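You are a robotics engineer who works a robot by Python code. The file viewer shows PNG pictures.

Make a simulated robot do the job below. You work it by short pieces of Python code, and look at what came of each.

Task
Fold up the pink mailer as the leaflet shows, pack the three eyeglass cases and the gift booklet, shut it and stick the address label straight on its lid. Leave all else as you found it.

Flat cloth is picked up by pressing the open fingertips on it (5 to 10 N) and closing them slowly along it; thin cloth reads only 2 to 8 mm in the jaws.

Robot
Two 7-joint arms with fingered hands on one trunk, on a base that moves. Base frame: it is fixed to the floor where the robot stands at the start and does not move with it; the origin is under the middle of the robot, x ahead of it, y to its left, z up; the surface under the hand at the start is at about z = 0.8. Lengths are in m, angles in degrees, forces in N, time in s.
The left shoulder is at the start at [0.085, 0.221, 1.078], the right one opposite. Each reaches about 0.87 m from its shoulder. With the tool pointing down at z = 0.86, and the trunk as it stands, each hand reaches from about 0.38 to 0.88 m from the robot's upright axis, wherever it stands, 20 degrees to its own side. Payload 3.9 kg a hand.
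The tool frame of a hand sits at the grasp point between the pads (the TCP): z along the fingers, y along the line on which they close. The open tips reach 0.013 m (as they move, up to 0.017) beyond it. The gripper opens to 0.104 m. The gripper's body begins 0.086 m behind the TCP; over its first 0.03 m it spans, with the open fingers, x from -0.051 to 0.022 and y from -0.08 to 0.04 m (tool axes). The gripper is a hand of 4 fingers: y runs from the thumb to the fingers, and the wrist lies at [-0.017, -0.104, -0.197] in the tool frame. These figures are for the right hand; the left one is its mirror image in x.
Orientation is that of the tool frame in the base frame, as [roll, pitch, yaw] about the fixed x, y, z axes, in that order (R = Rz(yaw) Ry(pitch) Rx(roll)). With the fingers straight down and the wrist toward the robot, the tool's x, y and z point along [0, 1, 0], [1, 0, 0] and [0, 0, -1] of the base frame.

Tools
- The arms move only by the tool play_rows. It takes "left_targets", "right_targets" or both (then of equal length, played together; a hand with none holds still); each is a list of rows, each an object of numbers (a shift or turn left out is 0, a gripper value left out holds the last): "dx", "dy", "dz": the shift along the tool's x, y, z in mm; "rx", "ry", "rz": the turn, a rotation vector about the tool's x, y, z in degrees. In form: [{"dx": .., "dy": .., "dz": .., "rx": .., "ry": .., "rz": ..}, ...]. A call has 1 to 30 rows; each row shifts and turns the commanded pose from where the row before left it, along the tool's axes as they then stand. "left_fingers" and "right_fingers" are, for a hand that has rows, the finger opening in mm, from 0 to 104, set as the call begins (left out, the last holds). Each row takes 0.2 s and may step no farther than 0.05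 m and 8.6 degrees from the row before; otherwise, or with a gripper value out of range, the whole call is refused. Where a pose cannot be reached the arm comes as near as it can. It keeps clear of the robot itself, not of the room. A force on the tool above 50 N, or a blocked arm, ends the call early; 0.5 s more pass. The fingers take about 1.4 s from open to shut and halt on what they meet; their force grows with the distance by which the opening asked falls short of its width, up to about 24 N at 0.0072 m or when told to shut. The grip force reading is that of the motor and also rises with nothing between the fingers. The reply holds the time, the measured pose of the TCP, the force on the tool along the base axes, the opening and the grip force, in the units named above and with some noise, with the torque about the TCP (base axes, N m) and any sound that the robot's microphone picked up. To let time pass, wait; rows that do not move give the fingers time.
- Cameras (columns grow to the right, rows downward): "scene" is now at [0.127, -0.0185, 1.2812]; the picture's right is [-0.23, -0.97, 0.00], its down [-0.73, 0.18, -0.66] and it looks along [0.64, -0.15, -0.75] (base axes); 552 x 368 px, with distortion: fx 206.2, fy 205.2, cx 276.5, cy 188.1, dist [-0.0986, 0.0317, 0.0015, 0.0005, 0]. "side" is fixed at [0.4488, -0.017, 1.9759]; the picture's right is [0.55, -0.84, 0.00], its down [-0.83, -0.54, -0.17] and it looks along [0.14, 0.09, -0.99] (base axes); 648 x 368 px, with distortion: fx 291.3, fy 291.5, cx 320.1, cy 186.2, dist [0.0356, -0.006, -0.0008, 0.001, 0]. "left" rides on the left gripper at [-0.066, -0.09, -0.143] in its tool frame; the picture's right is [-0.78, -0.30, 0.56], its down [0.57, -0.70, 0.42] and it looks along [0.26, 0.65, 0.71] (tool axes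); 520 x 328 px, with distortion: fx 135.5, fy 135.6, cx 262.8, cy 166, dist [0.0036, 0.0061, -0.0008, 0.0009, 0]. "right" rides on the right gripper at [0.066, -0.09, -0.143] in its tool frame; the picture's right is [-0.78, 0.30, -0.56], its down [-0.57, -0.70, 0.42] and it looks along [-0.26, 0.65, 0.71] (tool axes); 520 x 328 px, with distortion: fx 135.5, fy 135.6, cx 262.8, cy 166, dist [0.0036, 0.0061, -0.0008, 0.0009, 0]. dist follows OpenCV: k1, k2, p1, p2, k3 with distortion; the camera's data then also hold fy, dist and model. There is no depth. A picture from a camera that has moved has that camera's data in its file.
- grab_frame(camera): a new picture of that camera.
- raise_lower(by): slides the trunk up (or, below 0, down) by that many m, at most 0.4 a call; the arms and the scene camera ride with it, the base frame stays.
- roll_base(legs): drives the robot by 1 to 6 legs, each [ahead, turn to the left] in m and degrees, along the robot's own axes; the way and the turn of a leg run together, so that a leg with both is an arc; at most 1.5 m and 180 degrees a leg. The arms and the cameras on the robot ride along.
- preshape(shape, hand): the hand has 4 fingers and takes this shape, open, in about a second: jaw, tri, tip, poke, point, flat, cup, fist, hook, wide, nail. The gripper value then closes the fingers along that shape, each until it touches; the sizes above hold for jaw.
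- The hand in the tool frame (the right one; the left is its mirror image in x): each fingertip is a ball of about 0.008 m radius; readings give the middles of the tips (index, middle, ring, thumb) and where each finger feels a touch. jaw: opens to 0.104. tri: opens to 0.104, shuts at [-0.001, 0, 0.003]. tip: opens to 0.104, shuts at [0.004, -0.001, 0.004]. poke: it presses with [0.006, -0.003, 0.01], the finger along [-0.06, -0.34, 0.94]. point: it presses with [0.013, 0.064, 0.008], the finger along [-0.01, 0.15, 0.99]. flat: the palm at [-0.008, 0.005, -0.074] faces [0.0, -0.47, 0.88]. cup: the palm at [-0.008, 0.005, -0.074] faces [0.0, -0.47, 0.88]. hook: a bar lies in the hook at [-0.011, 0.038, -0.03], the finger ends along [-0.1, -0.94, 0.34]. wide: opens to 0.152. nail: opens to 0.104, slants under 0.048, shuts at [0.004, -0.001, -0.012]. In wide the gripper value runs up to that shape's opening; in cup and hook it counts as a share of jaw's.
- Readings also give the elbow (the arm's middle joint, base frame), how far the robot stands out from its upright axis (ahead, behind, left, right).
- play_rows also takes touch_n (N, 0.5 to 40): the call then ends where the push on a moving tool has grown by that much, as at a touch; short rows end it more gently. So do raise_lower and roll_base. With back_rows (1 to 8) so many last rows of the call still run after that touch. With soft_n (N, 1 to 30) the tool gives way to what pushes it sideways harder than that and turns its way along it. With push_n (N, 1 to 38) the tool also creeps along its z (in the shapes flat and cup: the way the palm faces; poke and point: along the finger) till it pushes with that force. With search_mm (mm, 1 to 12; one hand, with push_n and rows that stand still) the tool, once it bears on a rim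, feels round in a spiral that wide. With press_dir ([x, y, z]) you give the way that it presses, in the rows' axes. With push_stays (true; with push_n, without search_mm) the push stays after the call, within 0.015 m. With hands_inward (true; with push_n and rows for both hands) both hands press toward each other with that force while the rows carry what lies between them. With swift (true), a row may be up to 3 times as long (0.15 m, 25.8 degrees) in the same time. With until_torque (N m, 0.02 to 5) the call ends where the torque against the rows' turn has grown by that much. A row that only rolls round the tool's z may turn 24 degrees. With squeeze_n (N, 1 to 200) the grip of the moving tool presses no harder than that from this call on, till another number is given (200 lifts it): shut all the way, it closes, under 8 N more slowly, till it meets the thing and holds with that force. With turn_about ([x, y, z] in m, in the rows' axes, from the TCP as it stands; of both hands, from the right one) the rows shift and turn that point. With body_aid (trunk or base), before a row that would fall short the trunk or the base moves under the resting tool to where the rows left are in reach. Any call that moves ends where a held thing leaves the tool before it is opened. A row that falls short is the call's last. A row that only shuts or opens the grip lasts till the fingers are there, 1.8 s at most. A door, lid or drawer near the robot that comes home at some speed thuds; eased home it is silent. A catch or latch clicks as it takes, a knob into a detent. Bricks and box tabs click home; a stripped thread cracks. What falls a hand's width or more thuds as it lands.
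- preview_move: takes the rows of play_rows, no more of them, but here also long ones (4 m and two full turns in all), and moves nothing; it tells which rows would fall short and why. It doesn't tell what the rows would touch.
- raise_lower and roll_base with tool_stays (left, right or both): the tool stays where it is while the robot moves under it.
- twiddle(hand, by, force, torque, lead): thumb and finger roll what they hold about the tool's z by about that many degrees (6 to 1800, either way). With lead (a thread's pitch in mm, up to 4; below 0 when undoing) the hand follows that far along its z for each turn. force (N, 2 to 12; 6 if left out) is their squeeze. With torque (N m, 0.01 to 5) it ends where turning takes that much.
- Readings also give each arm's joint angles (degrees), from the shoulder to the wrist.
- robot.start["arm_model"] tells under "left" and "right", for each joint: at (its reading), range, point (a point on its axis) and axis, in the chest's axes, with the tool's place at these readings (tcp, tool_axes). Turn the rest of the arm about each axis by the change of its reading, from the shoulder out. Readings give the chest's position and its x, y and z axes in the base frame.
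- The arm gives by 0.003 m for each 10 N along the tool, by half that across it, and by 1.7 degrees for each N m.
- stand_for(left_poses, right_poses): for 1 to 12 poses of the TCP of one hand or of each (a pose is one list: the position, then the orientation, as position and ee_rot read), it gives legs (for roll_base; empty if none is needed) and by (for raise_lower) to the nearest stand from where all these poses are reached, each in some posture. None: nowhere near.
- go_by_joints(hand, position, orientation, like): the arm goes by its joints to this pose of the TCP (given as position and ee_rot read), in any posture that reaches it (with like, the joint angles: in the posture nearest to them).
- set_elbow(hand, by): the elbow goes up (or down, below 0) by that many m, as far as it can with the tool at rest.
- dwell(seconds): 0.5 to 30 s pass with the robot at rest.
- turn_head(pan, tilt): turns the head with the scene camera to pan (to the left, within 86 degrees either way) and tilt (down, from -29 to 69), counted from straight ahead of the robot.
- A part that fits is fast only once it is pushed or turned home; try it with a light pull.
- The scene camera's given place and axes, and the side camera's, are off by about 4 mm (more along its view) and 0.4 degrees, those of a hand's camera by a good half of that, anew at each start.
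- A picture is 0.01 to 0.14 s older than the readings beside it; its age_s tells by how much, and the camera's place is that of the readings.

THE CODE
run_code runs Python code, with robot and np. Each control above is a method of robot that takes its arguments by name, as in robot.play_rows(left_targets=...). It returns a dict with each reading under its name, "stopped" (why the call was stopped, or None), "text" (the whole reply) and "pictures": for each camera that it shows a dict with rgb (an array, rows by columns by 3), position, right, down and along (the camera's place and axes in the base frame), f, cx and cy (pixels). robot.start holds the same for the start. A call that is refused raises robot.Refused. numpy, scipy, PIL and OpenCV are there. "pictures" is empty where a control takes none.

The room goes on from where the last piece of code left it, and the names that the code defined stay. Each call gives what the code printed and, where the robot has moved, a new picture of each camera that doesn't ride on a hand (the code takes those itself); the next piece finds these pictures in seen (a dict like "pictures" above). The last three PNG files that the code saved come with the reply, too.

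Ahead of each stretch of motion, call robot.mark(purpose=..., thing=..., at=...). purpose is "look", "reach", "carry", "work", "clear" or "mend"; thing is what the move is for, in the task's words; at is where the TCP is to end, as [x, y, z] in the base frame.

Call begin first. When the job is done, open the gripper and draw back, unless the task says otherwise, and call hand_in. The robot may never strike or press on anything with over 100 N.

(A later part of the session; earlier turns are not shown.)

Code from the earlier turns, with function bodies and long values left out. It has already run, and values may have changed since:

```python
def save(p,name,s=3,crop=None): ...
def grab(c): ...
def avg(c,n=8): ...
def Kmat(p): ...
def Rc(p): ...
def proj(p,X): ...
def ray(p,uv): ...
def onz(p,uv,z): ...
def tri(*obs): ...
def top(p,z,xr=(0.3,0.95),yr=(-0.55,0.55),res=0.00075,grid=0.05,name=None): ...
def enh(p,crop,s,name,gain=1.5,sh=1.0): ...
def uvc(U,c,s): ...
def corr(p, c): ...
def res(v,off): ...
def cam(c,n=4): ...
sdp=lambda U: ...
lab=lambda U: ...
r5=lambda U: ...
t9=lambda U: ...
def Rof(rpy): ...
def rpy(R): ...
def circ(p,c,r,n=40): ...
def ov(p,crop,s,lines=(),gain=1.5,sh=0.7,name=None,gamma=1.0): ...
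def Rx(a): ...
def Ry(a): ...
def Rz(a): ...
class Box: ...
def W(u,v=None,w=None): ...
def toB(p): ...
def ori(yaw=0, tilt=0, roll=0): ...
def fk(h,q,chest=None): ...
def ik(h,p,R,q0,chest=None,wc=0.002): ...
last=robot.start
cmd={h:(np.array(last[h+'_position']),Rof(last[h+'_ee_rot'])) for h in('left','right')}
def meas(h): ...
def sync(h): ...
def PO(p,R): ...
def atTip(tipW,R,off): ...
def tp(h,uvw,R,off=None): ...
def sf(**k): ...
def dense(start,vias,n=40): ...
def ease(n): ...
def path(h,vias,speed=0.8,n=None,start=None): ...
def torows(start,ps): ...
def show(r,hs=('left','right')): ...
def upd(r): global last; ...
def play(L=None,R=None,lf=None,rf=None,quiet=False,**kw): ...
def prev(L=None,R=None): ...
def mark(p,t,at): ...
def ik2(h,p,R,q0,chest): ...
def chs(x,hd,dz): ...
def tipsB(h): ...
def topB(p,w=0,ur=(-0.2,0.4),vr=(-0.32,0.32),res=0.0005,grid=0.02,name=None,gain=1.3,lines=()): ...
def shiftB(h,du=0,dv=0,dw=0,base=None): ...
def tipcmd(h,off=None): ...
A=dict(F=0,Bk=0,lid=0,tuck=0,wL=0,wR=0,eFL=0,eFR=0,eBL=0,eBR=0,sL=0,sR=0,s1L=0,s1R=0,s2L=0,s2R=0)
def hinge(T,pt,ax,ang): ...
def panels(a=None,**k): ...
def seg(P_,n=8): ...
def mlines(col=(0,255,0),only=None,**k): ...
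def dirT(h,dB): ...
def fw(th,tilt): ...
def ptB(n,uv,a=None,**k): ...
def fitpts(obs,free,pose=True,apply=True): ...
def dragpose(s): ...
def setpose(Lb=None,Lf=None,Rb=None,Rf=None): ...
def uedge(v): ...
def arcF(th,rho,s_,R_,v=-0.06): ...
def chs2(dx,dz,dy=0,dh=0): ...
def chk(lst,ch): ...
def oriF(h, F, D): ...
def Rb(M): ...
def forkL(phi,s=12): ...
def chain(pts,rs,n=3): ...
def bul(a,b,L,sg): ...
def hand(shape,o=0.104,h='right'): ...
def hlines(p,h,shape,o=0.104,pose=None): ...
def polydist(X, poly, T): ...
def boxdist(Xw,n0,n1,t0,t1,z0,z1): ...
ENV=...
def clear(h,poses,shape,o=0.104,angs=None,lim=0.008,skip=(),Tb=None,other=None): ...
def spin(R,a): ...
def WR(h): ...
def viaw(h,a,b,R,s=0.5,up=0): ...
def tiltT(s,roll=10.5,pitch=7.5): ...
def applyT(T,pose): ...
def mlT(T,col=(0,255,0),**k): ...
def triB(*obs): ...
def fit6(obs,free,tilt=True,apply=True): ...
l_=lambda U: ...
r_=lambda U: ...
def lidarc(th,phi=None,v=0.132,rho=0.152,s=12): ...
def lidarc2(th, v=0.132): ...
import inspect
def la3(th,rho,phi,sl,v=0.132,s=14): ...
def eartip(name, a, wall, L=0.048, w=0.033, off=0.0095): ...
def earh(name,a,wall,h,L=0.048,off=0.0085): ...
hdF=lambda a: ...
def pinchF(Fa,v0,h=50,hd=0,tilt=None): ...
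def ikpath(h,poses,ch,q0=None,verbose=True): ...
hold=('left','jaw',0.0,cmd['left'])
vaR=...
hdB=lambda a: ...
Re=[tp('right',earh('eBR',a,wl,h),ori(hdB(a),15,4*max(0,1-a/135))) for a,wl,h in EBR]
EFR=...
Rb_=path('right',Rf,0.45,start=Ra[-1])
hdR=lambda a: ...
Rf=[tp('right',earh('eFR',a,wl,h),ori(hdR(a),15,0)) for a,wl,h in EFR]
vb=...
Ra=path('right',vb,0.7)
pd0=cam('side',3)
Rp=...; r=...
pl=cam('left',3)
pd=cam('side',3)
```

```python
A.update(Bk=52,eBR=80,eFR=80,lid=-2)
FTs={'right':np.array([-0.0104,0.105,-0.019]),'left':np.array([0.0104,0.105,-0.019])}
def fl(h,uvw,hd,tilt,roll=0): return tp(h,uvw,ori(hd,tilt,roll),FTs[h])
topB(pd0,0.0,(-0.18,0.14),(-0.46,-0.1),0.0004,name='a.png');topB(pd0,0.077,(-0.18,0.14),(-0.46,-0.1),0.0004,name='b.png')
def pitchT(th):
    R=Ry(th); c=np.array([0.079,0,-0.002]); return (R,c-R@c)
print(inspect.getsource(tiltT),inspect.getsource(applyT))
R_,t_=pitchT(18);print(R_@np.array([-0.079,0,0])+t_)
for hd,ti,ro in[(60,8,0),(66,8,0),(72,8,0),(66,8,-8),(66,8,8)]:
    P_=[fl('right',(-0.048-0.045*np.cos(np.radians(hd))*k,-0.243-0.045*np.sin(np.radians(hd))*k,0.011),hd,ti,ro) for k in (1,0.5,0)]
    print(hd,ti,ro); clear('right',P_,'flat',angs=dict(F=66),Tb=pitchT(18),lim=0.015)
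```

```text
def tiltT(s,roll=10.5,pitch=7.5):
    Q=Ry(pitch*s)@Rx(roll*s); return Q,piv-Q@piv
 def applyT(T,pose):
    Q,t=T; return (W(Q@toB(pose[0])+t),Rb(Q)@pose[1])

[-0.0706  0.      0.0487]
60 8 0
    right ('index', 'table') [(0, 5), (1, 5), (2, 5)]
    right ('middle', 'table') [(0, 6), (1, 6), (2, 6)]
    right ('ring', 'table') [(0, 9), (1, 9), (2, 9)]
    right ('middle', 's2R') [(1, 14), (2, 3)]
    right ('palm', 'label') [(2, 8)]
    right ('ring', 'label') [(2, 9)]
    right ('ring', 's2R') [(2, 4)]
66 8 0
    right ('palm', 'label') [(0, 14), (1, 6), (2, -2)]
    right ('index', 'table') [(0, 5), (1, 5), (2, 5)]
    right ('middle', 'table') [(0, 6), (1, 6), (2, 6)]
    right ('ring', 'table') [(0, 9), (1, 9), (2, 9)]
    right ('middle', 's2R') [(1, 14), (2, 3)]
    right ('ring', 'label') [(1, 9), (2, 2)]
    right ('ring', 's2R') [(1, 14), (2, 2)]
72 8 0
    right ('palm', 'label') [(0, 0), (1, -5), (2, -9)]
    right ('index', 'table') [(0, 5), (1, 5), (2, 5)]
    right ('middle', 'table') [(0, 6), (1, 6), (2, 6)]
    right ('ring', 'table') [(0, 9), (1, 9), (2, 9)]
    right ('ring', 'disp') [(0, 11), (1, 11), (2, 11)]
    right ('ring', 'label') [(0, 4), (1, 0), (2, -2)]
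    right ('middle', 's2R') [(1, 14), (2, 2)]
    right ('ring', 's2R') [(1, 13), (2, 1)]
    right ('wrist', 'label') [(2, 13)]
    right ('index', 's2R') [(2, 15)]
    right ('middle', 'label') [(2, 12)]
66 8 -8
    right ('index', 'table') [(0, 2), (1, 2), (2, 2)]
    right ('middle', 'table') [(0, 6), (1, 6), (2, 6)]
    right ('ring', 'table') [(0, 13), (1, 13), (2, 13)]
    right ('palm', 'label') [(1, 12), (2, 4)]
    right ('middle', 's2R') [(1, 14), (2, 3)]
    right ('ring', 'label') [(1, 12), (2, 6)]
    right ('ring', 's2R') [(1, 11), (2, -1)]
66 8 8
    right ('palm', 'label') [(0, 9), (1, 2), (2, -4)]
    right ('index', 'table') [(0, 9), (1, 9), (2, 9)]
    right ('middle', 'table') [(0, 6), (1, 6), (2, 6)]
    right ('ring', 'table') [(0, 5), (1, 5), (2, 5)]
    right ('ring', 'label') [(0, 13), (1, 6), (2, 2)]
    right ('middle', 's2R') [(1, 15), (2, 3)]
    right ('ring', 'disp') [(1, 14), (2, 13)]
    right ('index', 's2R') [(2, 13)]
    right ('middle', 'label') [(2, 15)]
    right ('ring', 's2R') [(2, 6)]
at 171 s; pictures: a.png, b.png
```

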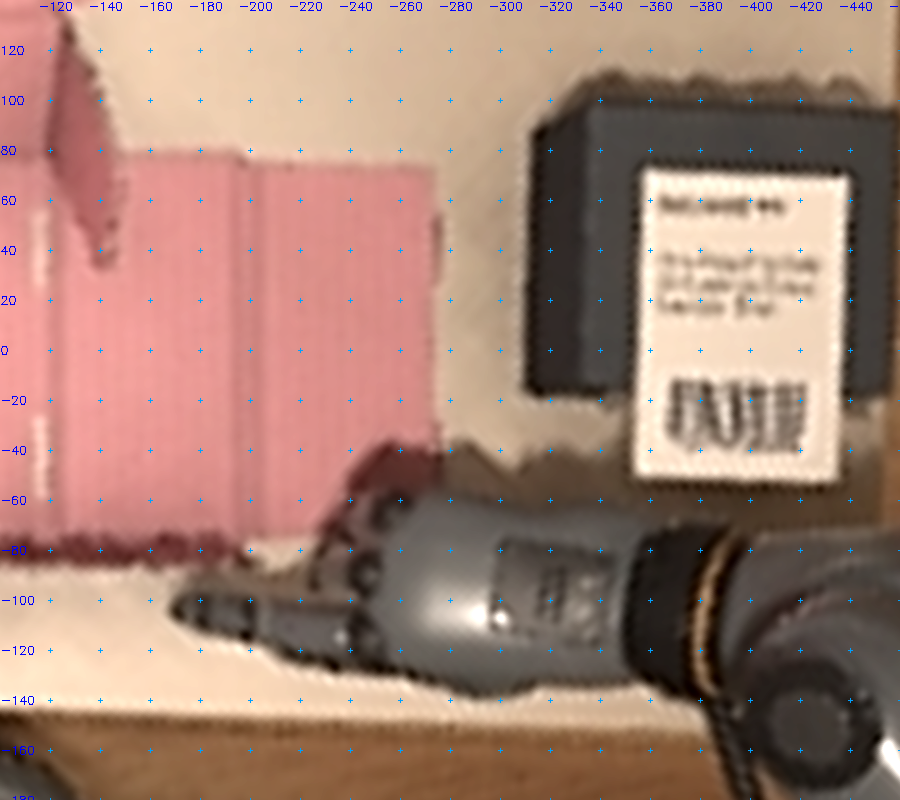

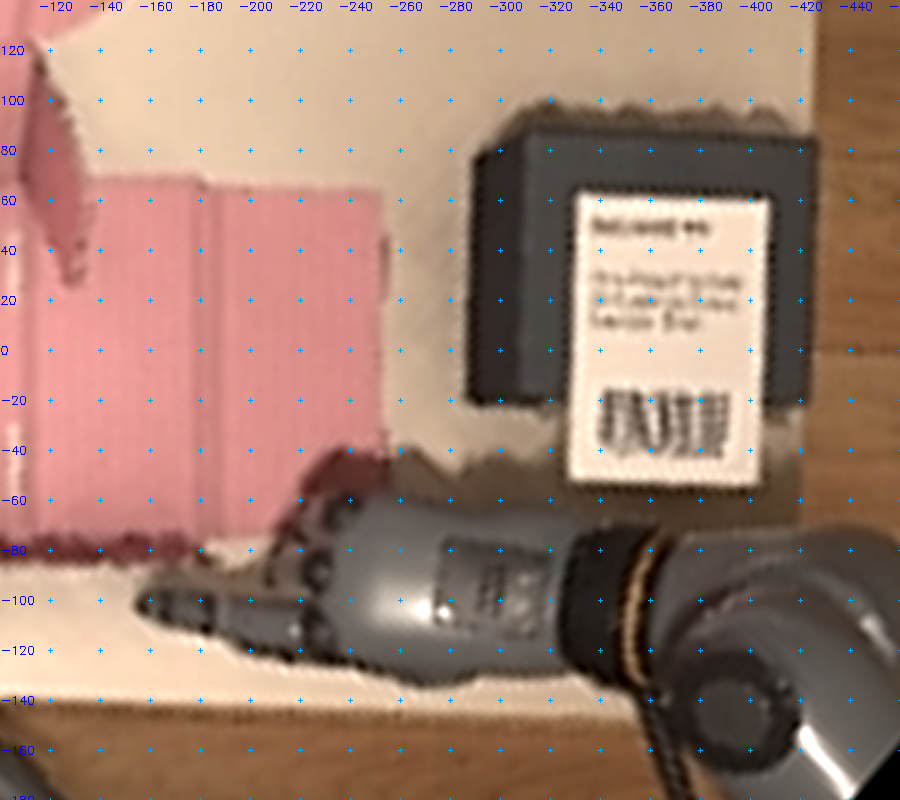

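```python
def sidetip(h,al,L,u,off=0.010):
    s=1 if h=='left' else -1;a=np.radians(al)
    return np.array([u,s*(0.1225+L*np.cos(a)+(off-0.001)*np.sin(a)),-0.001+L*np.sin(a)-(off-0.001)*np.cos(a)])
hd0=54
d0=np.array([np.cos(np.radians(hd0)),np.sin(np.radians(hd0)),0])
tin=np.array([-0.053,-0.241,0.011])
IN=fl('right',tin,hd0,8,4);OUT=fl('right',tin-0.048*d0+[0,0,0.001],hd0,8,4);SB=fl('right',tin-0.052*d0+[0,0,0.04],hd0+1,6,3)
clear('right',[OUT,IN],'flat',angs=dict(F=66),Tb=pitchT(18),lim=0.022)
vx=[tp('right',(-0.042,-0.098,0.044),ori(90,15)),tp('right',(-0.036,-0.126,0.082),ori(86,13)),tp('right',(-0.055,-0.19,0.085),ori(76,10)),tp('right',(-0.092,-0.275,0.055),ori(62,7,2)),SB]
Rx_=path('right',vx,0.85);print(len(Rx_))
clear('right',Rx_,'point',angs=[dict(eFR=max(80,158-30*i)) for i in range(len(Rx_))],lim=0.015)
clear('right',[SB],'flat',lim=0.02)
RS=[(14,0.117,-0.052,54,8,4),(27,0.115,-0.050,55,8,3),(42,0.116,-0.046,59,9,2),(57,0.120,-0.042,67,11,0),(71,0.126,-0.038,77,15,0),(83,0.132,-0.035,85,19,0),(92,0.136,-0.034,89,22,0)]
Rr=[fl('right',sidetip('right',a,L,u),hd,ti,ro) for a,L,u,hd,ti,ro in RS]
clear('right',Rr,'flat',angs=[dict(sR=q[0]) for q in RS],lim=0.02,other=hold)
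Rr2=path('right',Rr,0.7,start=IN);print(len(Rr2))
prev(R=Rx_+[OUT,fl('right',tin-0.024*d0,hd0,8,4),IN]+Rr2)
```

```text
right ('index', 'table') [(0, 8), (1, 7)]
    right ('middle', 'table') [(0, 7), (1, 6)]
    right ('ring', 'table') [(0, 8), (1, 7)]
    right ('palm', 'label') [(1, 20)]
    right ('middle', 's2R') [(1, 6)]
    right ('ring', 'label') [(1, 19)]
    right ('ring', 's2R') [(1, 7)]
9
    right ('index', 'eFR') [(0, 12), (1, 12)]
    right ('ring', 'label') [(5, 3), (6, 14)]
    right ('ring', 'label') [(0, 15)]
    right ('palm', 'label') [(0, 18), (1, 18)]
    right ('index', 'table') [(0, 15)]
    right ('index', 's2R') [(0, 1), (1, -1), (2, -1), (3, 2), (4, 7), (5, 11), (6, 12)]
    right ('middle', 'table') [(0, 14)]
    right ('middle', 's2R') [(0, -10), (1, -6), (2, 1), (3, 1), (4, 0), (5, 1), (6, 0)]
    right ('ring', 'table') [(0, 14)]
    right ('ring', 'label') [(0, 16), (1, 17)]
    right ('ring', 's2R') [(0, -1), (1, 6), (2, 14), (3, 15), (4, 14), (5, 11), (6, 9)]
8
every row is in reach
right fingertips at the last pose, as now bent (base frame): [[0.412, -0.219, 0.906], [0.41, -0.307, 0.931], [0.427, -0.318, 0.936], [0.394, -0.255, 0.917]]
at 171 s; pictures: scene, side
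```

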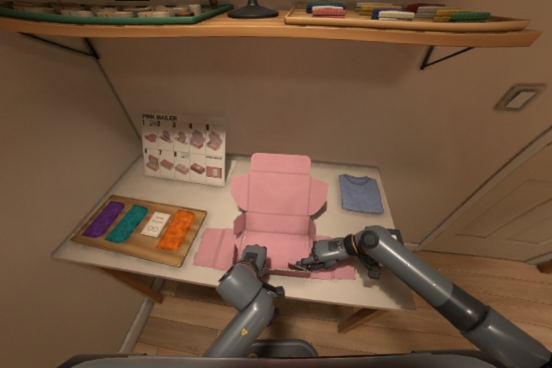

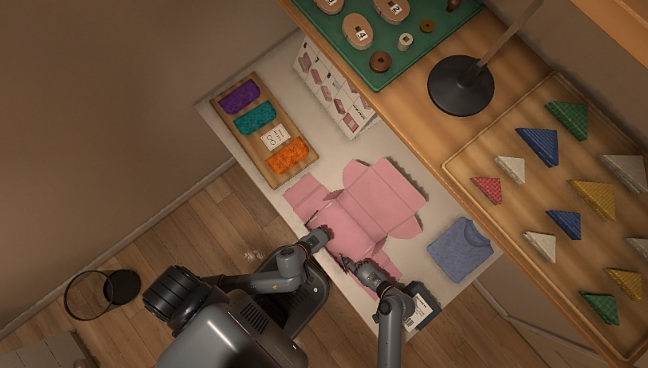

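```python
tin=np.array([-0.056,-0.240,0.011])
IN=fl('right',tin,hd0,8,4);OUT=fl('right',tin-0.048*d0+[-0.002,0,0.001],hd0,8,4);SB=fl('right',tin-0.052*d0+[-0.006,0,0.036],hd0,6,3)
vx=[tp('right',(-0.042,-0.098,0.044),ori(90,15)),tp('right',(-0.040,-0.126,0.084),ori(85,13)),tp('right',(-0.078,-0.19,0.092),ori(74,10)),tp('right',(-0.112,-0.272,0.058),ori(60,7,2)),SB]
Rx_=path('right',vx,0.85);print(len(Rx_))
clear('right',Rx_,'point',angs=[dict(eFR=max(80,158-30*i)) for i in range(len(Rx_))],lim=0.018)
r=prev(R=Rx_)
if 'every row' in r['text']:
    mark('reach','pink mailer: right side flap',SB[0])
    r=play(R=Rx_)
    r=upd(robot.preshape(shape='flat',hand='right'))
    print(tipsB('right'))
    pl=cam('left',3);pd=cam('side',3);pr=cam('right',3)
    ov(pl,(200,0,520,200),3,mlines(),name='a.png',gain=1.2)
    ov(pd,(290,170,450,350),5,mlines(),name='b.png',gain=1.2)
    ov(pr,(60,20,460,328),2.5,mlines(),name='c.png',gain=1.2)
```

```text
9
    right ('index', 'eFR') [(0, 13), (1, 11), (2, 17)]
    right ('ring', 'eBR') [(0, 16)]
every row is in reach
right fingertips at the last pose, as now bent (base frame): [[0.298, -0.334, 0.83], [0.256, -0.401, 0.876], [0.265, -0.418, 0.881], [0.268, -0.352, 0.852]]
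t 173.5 stopped None
  left B [-80.   33.8  48.7] err [ 0.6 -1.5 -0.5] ang 0.3 F [-2.1  2.2 13.5] M [ 0.    0.02 -0.03] w 0.0 gf 24.1 q [-23.  13. -48. 123. -30. -66.  38.]
  right B [-161.7 -357.2   18.1] err [0.7 0.7 0.4] ang 0.2 F [-0.3 -0.5 -0.4] M [-0.04 -0.05  0.01] w 0.0959 gf 0.1 q [-56.  57.   8. 130.  89. -38. -60.]
  > left_still pressing with: 14
  > left_touch: [[-0.0067, -0.0039, 0.0043], [0.0115, -0.0037, 0.0022], [0.0291, -0.0054, -0.0004], [0.0003, -0.0075, 0.0019]]
  > right joints allow a turn about the tool's z of: [70.0, -200.0]
[[-120.9586 -275.9793   46.7779]
 [ -92.1639 -282.9768   42.7574]
 [ -78.6337 -310.5216   40.3774]
 [-165.2787 -293.4552   71.3155]]
at 174 s; pictures: scene, side, a.png, b.png, c.png
```

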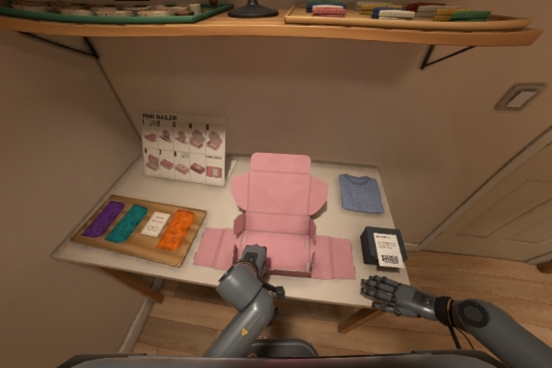

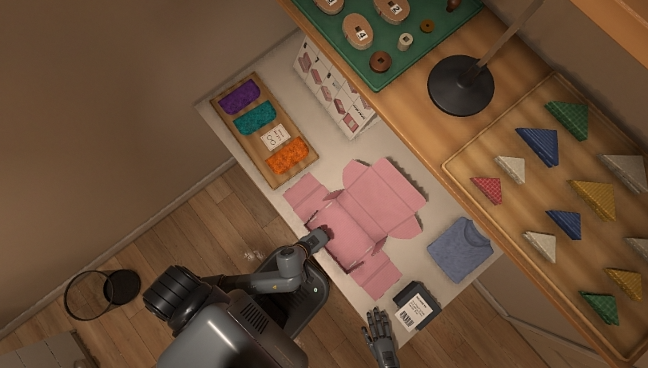

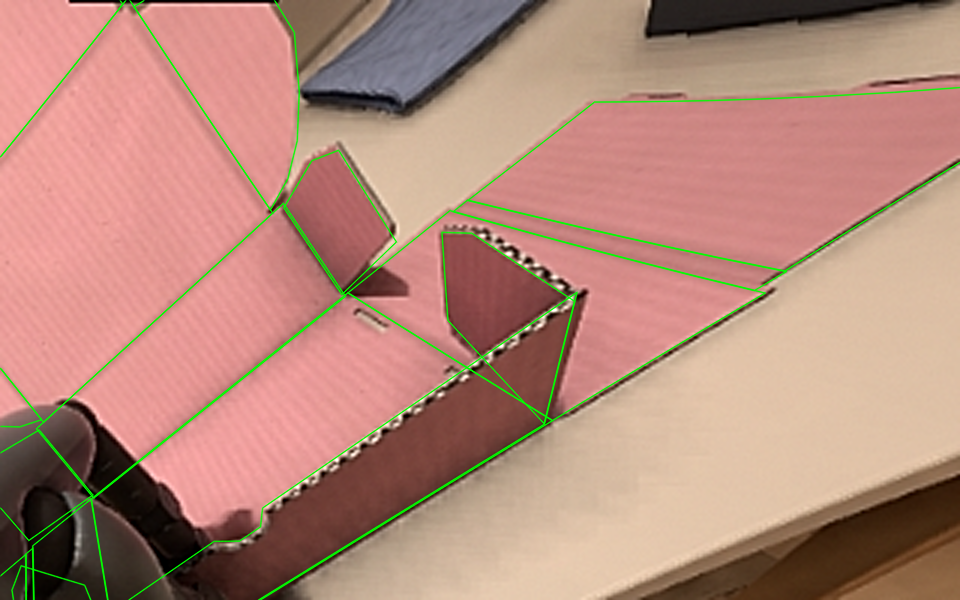

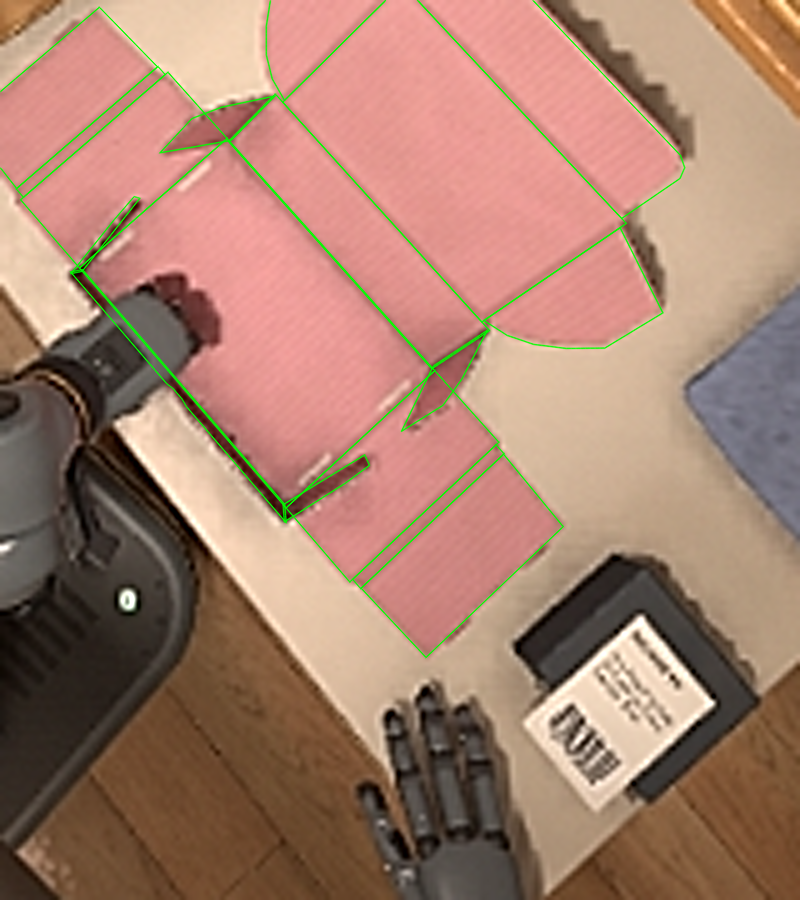

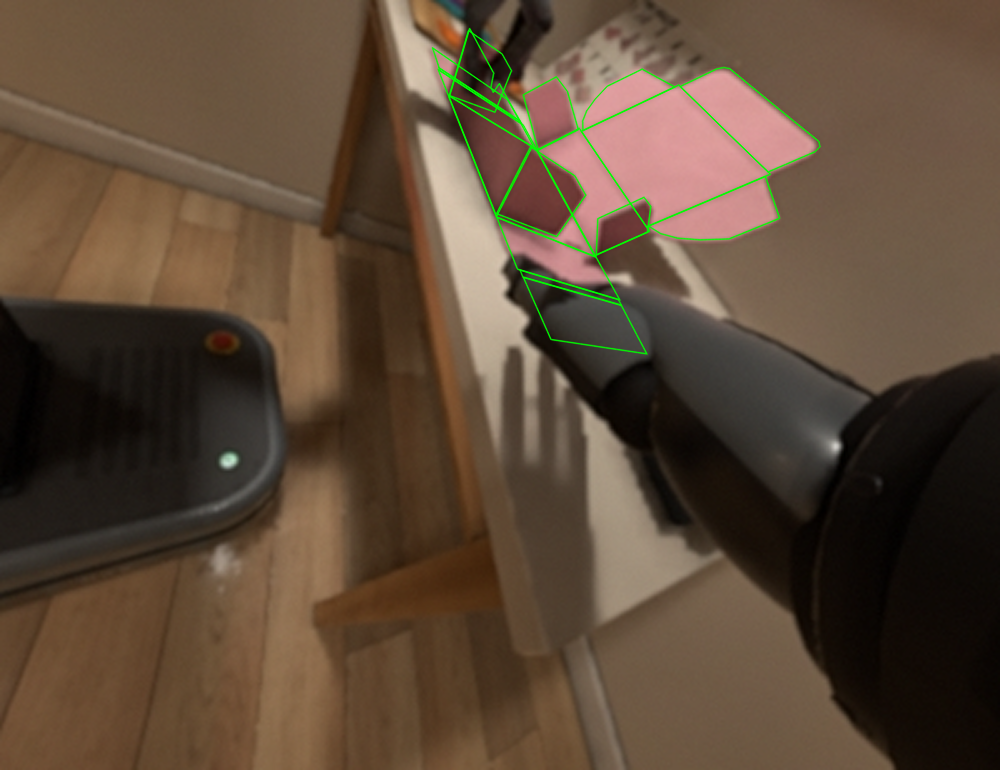

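```python
print(last['right_fingertips'])
FTs['right']=np.array(last['right_fingertips'][1]);FTs['left']=FTs['right']*[-1,1,1]
tin=np.array([-0.056,-0.240,0.0115])
IN=fl('right',tin,hd0,8,2);OUT=fl('right',tin-0.048*d0+[-0.002,0,0.001],hd0,8,2)
L0=cmd['left']
def liftL(th,base):
    R_,t_=pitchT(th);p=np.array([-0.079,0,-0.001]);d=R_@p+t_-p
    return shiftB('left',d[0],0,d[2],base=base)
Ll=[liftL(t,L0) for t in (1.5,4.5,8.5,12.5,16,18.5,19.5)]
Rp=path('right',[OUT],n=5)
mark('work','pink mailer: tilt it to get under the right side flap',Ll[-1][0])
r=play(L=Ll,R=Rp)
print(tipsB('right'))
def mlT2(T,**k):
    Q,t=T; return [(W(seg(v[0])@Q.T+t),(0,255,0)) for n,v in panels(**k).items()]
ps=cam('scene',3);pd=cam('side',3);pr=cam('right',3)
ov(ps,(180,130,420,330),4.5,mlT2(pitchT(18),F=68,Bk=46),name='a.png',gain=1.2)
ov(pd,(270,130,460,350),4.5,mlT2(pitchT(18),F=68,Bk=46),name='b.png',gain=1.2)
ov(pr,(200,20,420,220),4.5,mlT2(pitchT(18),F=68,Bk=46),name='c.png',gain=1.2);
```

```text
[[0.0163, 0.0916, -0.0184], [-0.0113, 0.1025, -0.0147], [-0.0385, 0.0881, -0.0152], [0.0432, 0.054, -0.0455]]
t 177.1 stopped None
  left B [-72.8  35.7  94.9] err [-1.6  0.4 -7. ] ang 0.6 F [ 1.1 -0.3  0.6] M [-0.07  0.02  0.  ] w 0.0 gf 24.1 q [-18.  14. -49. 129. -27. -76.  37.]
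  right B [-151.6 -353.7  -16.9] err [ 3.  -1.6 -1. ] ang 0.5 F [-0.1  0.2  0. ] M [-0.03 -0.02  0.01] w 0.0001 gf 0.1 q [-51.  54.   2. 124.  89. -36. -66.]
  > left_touch: [[-0.0068, -0.0043, 0.0039], [0.0111, -0.0039, 0.0022], [0.0287, -0.0037, 0.0007], [-0.0003, -0.0067, 0.002]]
  > left joints allow a turn about the tool's z of: [330.0, -40.0]
  > right joints allow a turn about the tool's z of: [60.0, -240.0]
[[-111.9934 -273.2724   16.0577]
 [ -83.4598 -279.9536   10.8583]
 [ -64.9304 -301.0039   18.1504]
 [-155.8496 -289.7537   37.9064]]
at 177 s; pictures: scene, side, a.png, b.png, c.png
```

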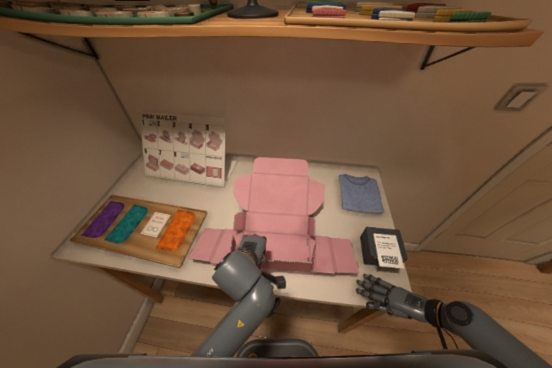

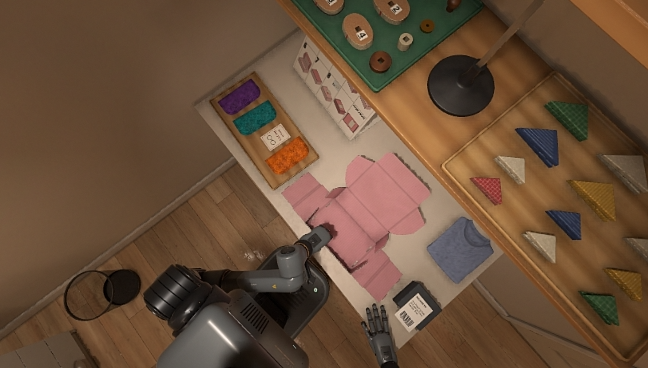

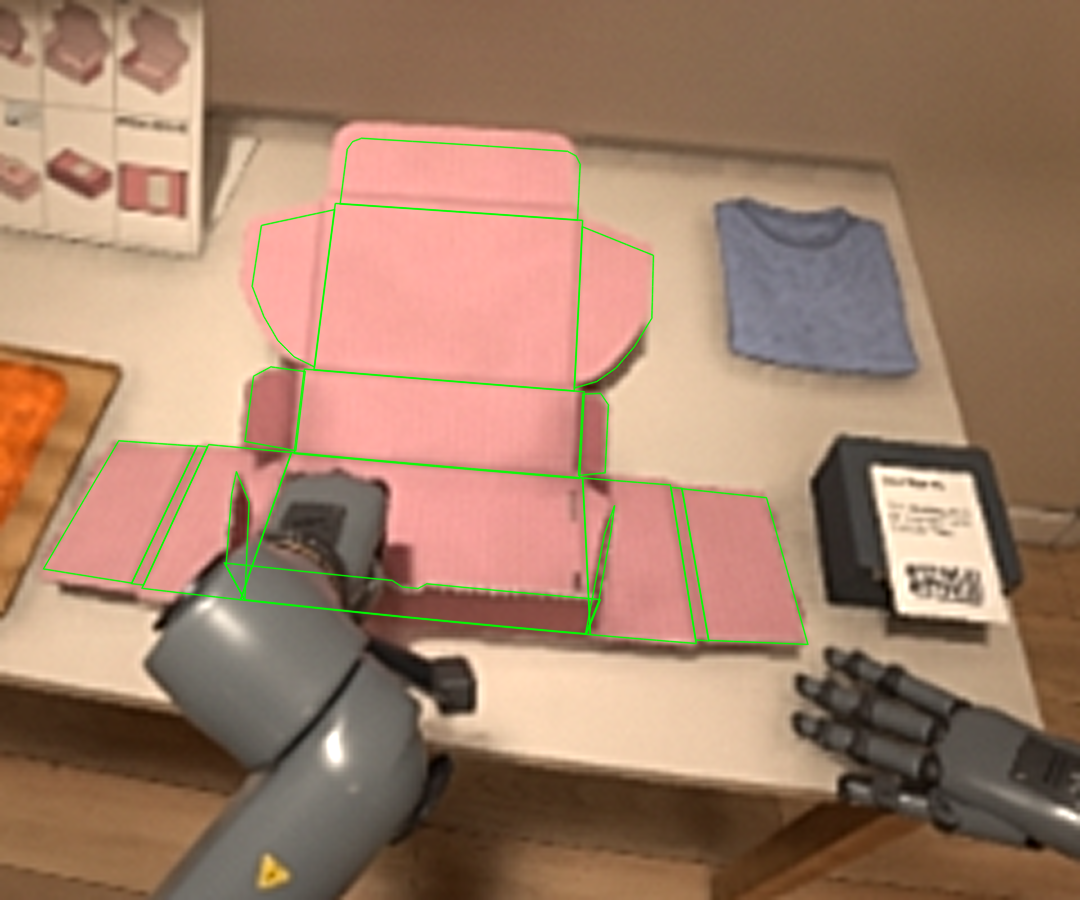

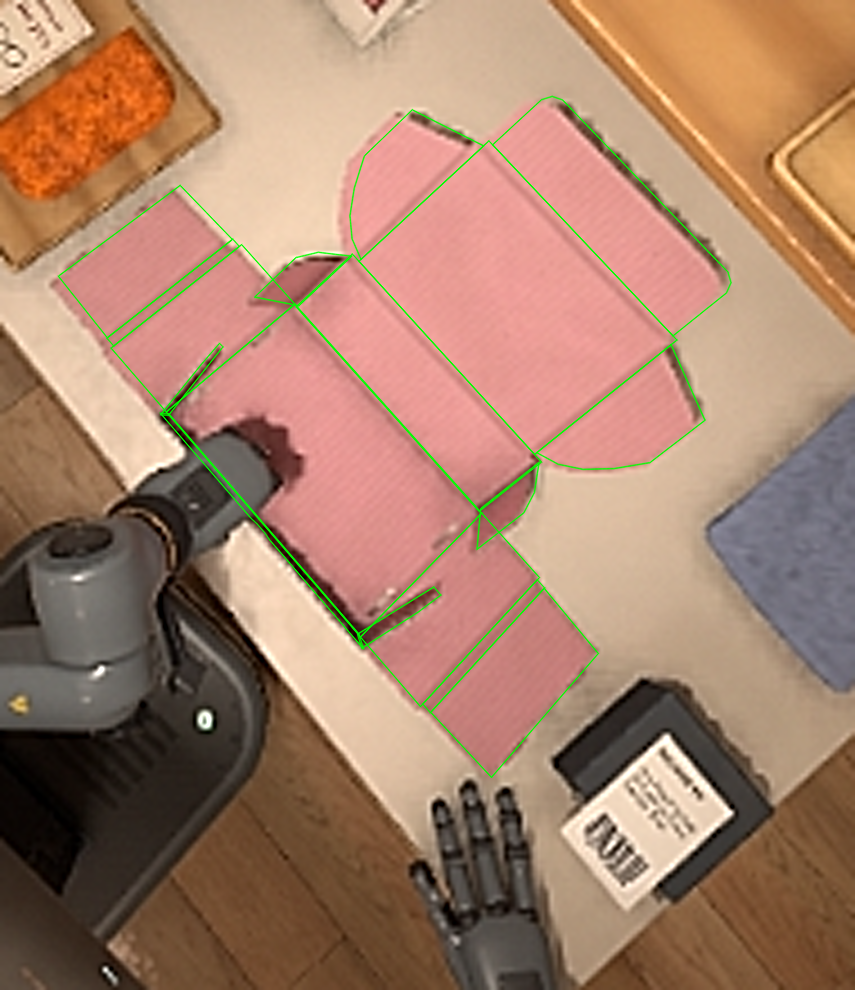

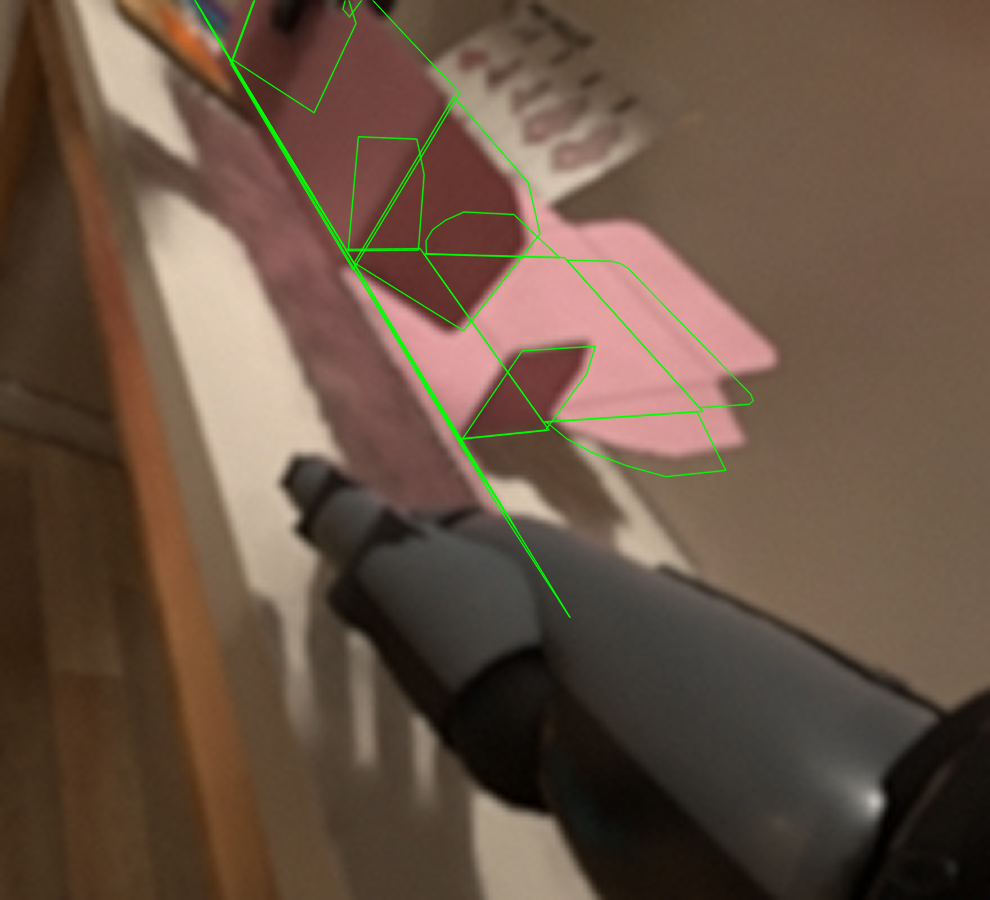

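```python
print(last['right_fingertips'])
sync('left')
Rp=path('right',[IN],0.35)
mark('reach','pink mailer: right side flap',IN[0])
r=play(R=Rp)
print(tipsB('right'))
ps=cam('scene',3);pd=cam('side',3);pl=cam('left',3)
ov(ps,(260,200,420,330),6,mlT2(pitchT(17),F=68,Bk=50),name='a.png',gain=1.2)
ov(pd,(330,230,440,350),7,mlT2(pitchT(17),F=68,Bk=50),name='b.png',gain=1.2)
ov(pl,(200,0,520,200),3,mlT2(pitchT(17),F=68,Bk=50),name='c.png',gain=1.2);
```

```text
[[0.0159, 0.0919, -0.0205], [-0.0113, 0.1025, -0.0147], [-0.0384, 0.0974, -0.0236], [0.0425, 0.056, -0.0465]]
t 178.4 stopped None
  left B [-72.8  35.9  94.9] err [0.  0.2 0. ] ang 0.1 F [ 0.2  1.  -0.8] M [-0.03  0.    0.01] w 0.0 gf 24.2 q [-18.  14. -49. 129. -27. -76.  37.]
  right B [-122.9 -313.5  -15.5] err [ 1.5 -0.3  1.4] ang 0.5 F [-0.3 -0.2 -0.1] M [-0.04  0.04  0.  ] w 0.0001 gf 0.0 q [-44.  54.  -5. 126.  77. -35. -53.]
  > left_touch: [[-0.008, -0.0035, 0.0033], [0.0118, -0.0036, 0.0025], [0.0286, -0.004, 0.0], [0.0005, -0.0071, 0.0016]]
  > right joints allow a turn about the tool's z of: [60.0, -250.0]
[[ -83.2885 -233.1091   17.4577]
 [ -56.5077 -240.1229   11.4174]
 [ -36.5466 -261.5785   18.6326]
 [-127.1447 -249.5905   39.3064]]
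at 178 s; pictures: scene, side, a.png, b.png, c.png
```

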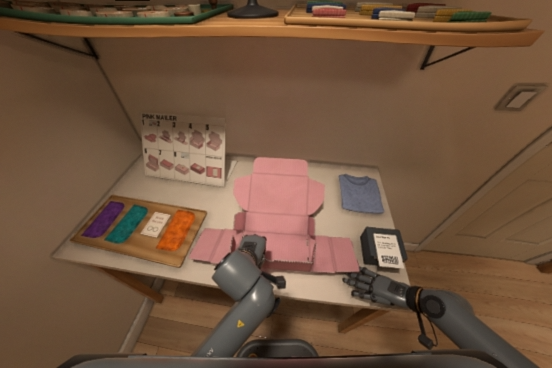

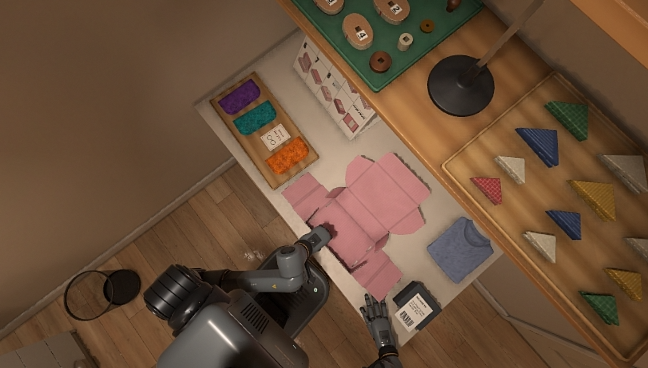

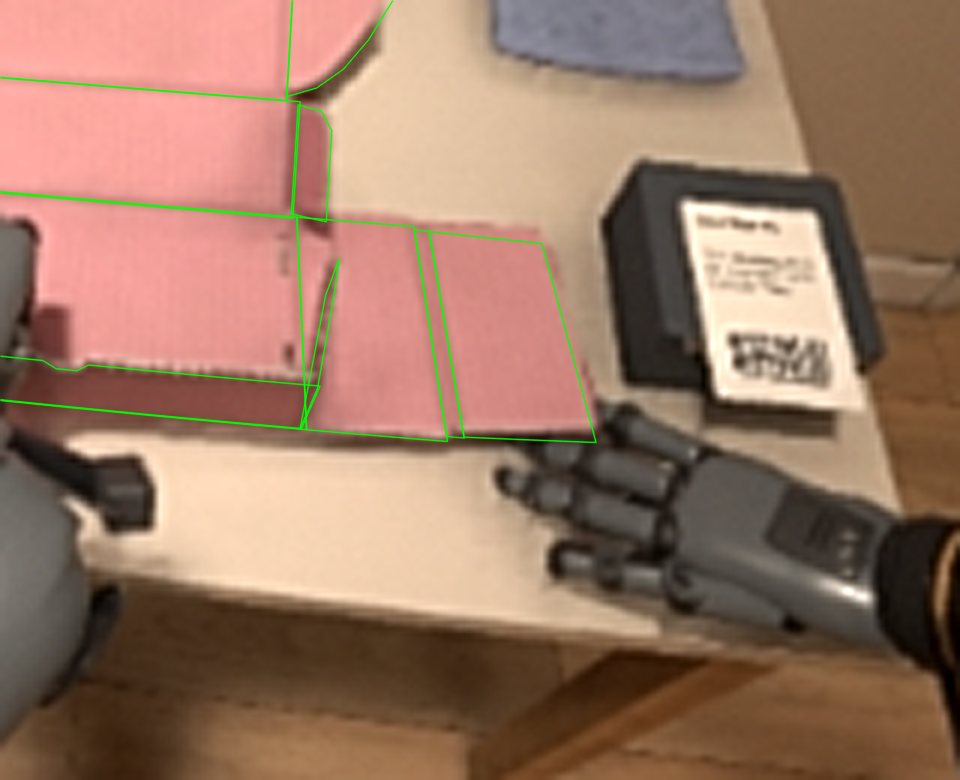

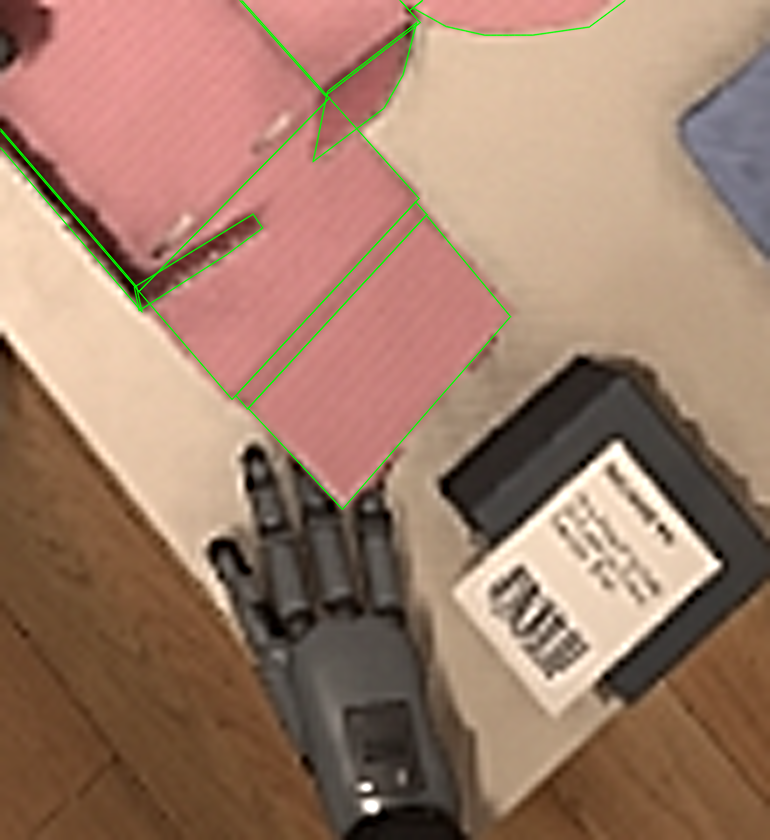

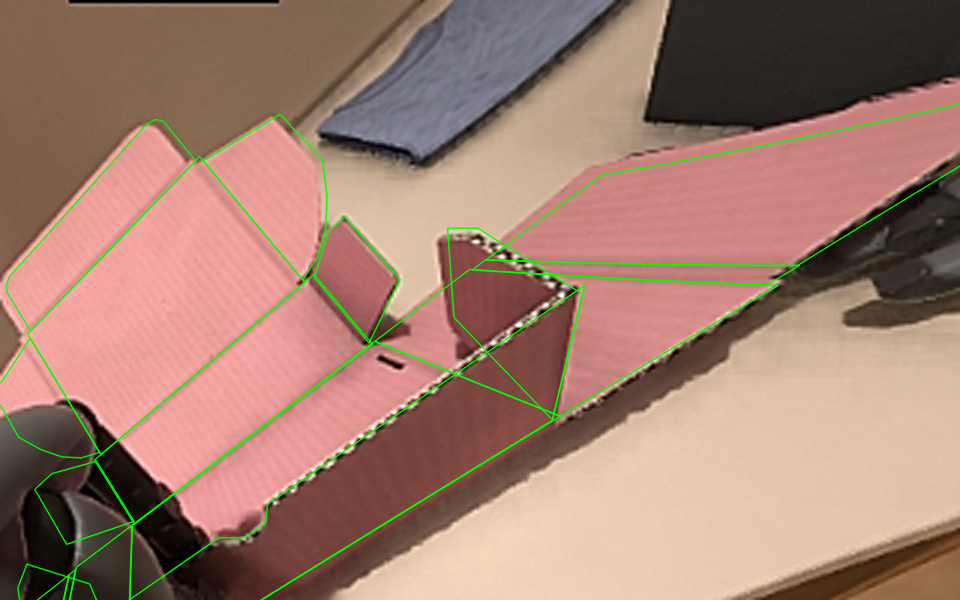

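```python
base=(W(-0.0805,0.0357,0.0485),cmd['left'][1])
Ll=[liftL(t,base) for t in (16,13.5,10,6.5,3.5,1.2,0)]
mark('work','pink mailer: hold by the front wall',Ll[-1][0])
r=play(L=Ll)
if not r['stopped']:
    r=play(L=[cmd['left']]*4,push_n=15,push_stays=True); sync('left')
print(tipsB('right'))
ps=cam('scene',3);pd=cam('side',3);pl=cam('left',3)
ov(ps,(180,130,420,330),4.5,mlines(sR=13),name='a.png',gain=1.2)
ov(pd,(270,130,460,350),4.5,mlines(sR=13),name='b.png',gain=1.2)
ov(pl,(200,0,520,200),3,mlines(sR=13),name='c.png',gain=1.2);
```

```text
t 180.3 stopped None
  left B [-79.8  33.6  48. ] err [ 0.7 -2.1 -0.5] ang 0.3 F [-0.2 -0.4  0.9] M [-0.02 -0.03  0.06] w 0.0 gf 23.8 q [-21.  16. -49. 124. -29. -68.  41.]
  right B [-123.3 -313.9  -15.8] err [ 1.1 -0.7  1.1] ang 0.5 F [ 0.1  0.1 -0.6] M [-0.03  0.06  0.04] w 0.0001 gf 0.0 q [-44.  54.  -5. 126.  77. -35. -52.]
  > left_touch: [[-0.0067, -0.0031, 0.004], [0.0108, -0.0039, 0.0023], [0.0296, -0.0048, -0.0003], [0.0001, -0.0066, 0.0015]]
  > right_touch: [-, [-0.013, 0.0869, -0.0382], -, -]
  > left joints allow a turn about the tool's z of: [330.0, -40.0]
t 181.6 stopped None
  left B [-79.6  35.3  48.6] err [ 0.9 -0.4  0.1] ang 0.4 F [-2.1  1.9 14.8] M [-0.02  0.03  0.07] w 0.0 gf 23.7 q [-21.  16. -49. 123. -29. -67.  42.]
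  right B [-123.4 -314.8  -13.8] err [ 1.  -1.5  3.1] ang 0.5 F [-1.  -0.8 -1.2] M [-0.09  0.    0.  ] w 0.0001 gf 0.1 q [-44.  54.  -5. 126.  77. -35. -53.]
  > left_mean force: [-0.92, 1.45, 11.98]
  > left_still pressing with: 15
  > left_touch: [[-0.0067, -0.0026, 0.0039], [0.011, -0.0042, 0.0027], [0.0296, -0.0046, -0.0002], [0.001, -0.0074, 0.0022]]
  > right_mean force: [-0.8, -0.46, -1.02]
  > right_touch: [-, [-0.0116, 0.0947, -0.0512], -, -]
  > left joints allow a turn about the tool's z of: [330.0, -40.0]
[[ -83.8841 -234.3658   19.2597]
 [ -53.9502 -238.7197   23.329 ]
 [ -36.2738 -262.9099   22.4897]
 [-127.2865 -251.8241   41.5616]]
at 182 s; pictures: scene, side, a.png, b.png, c.png
```

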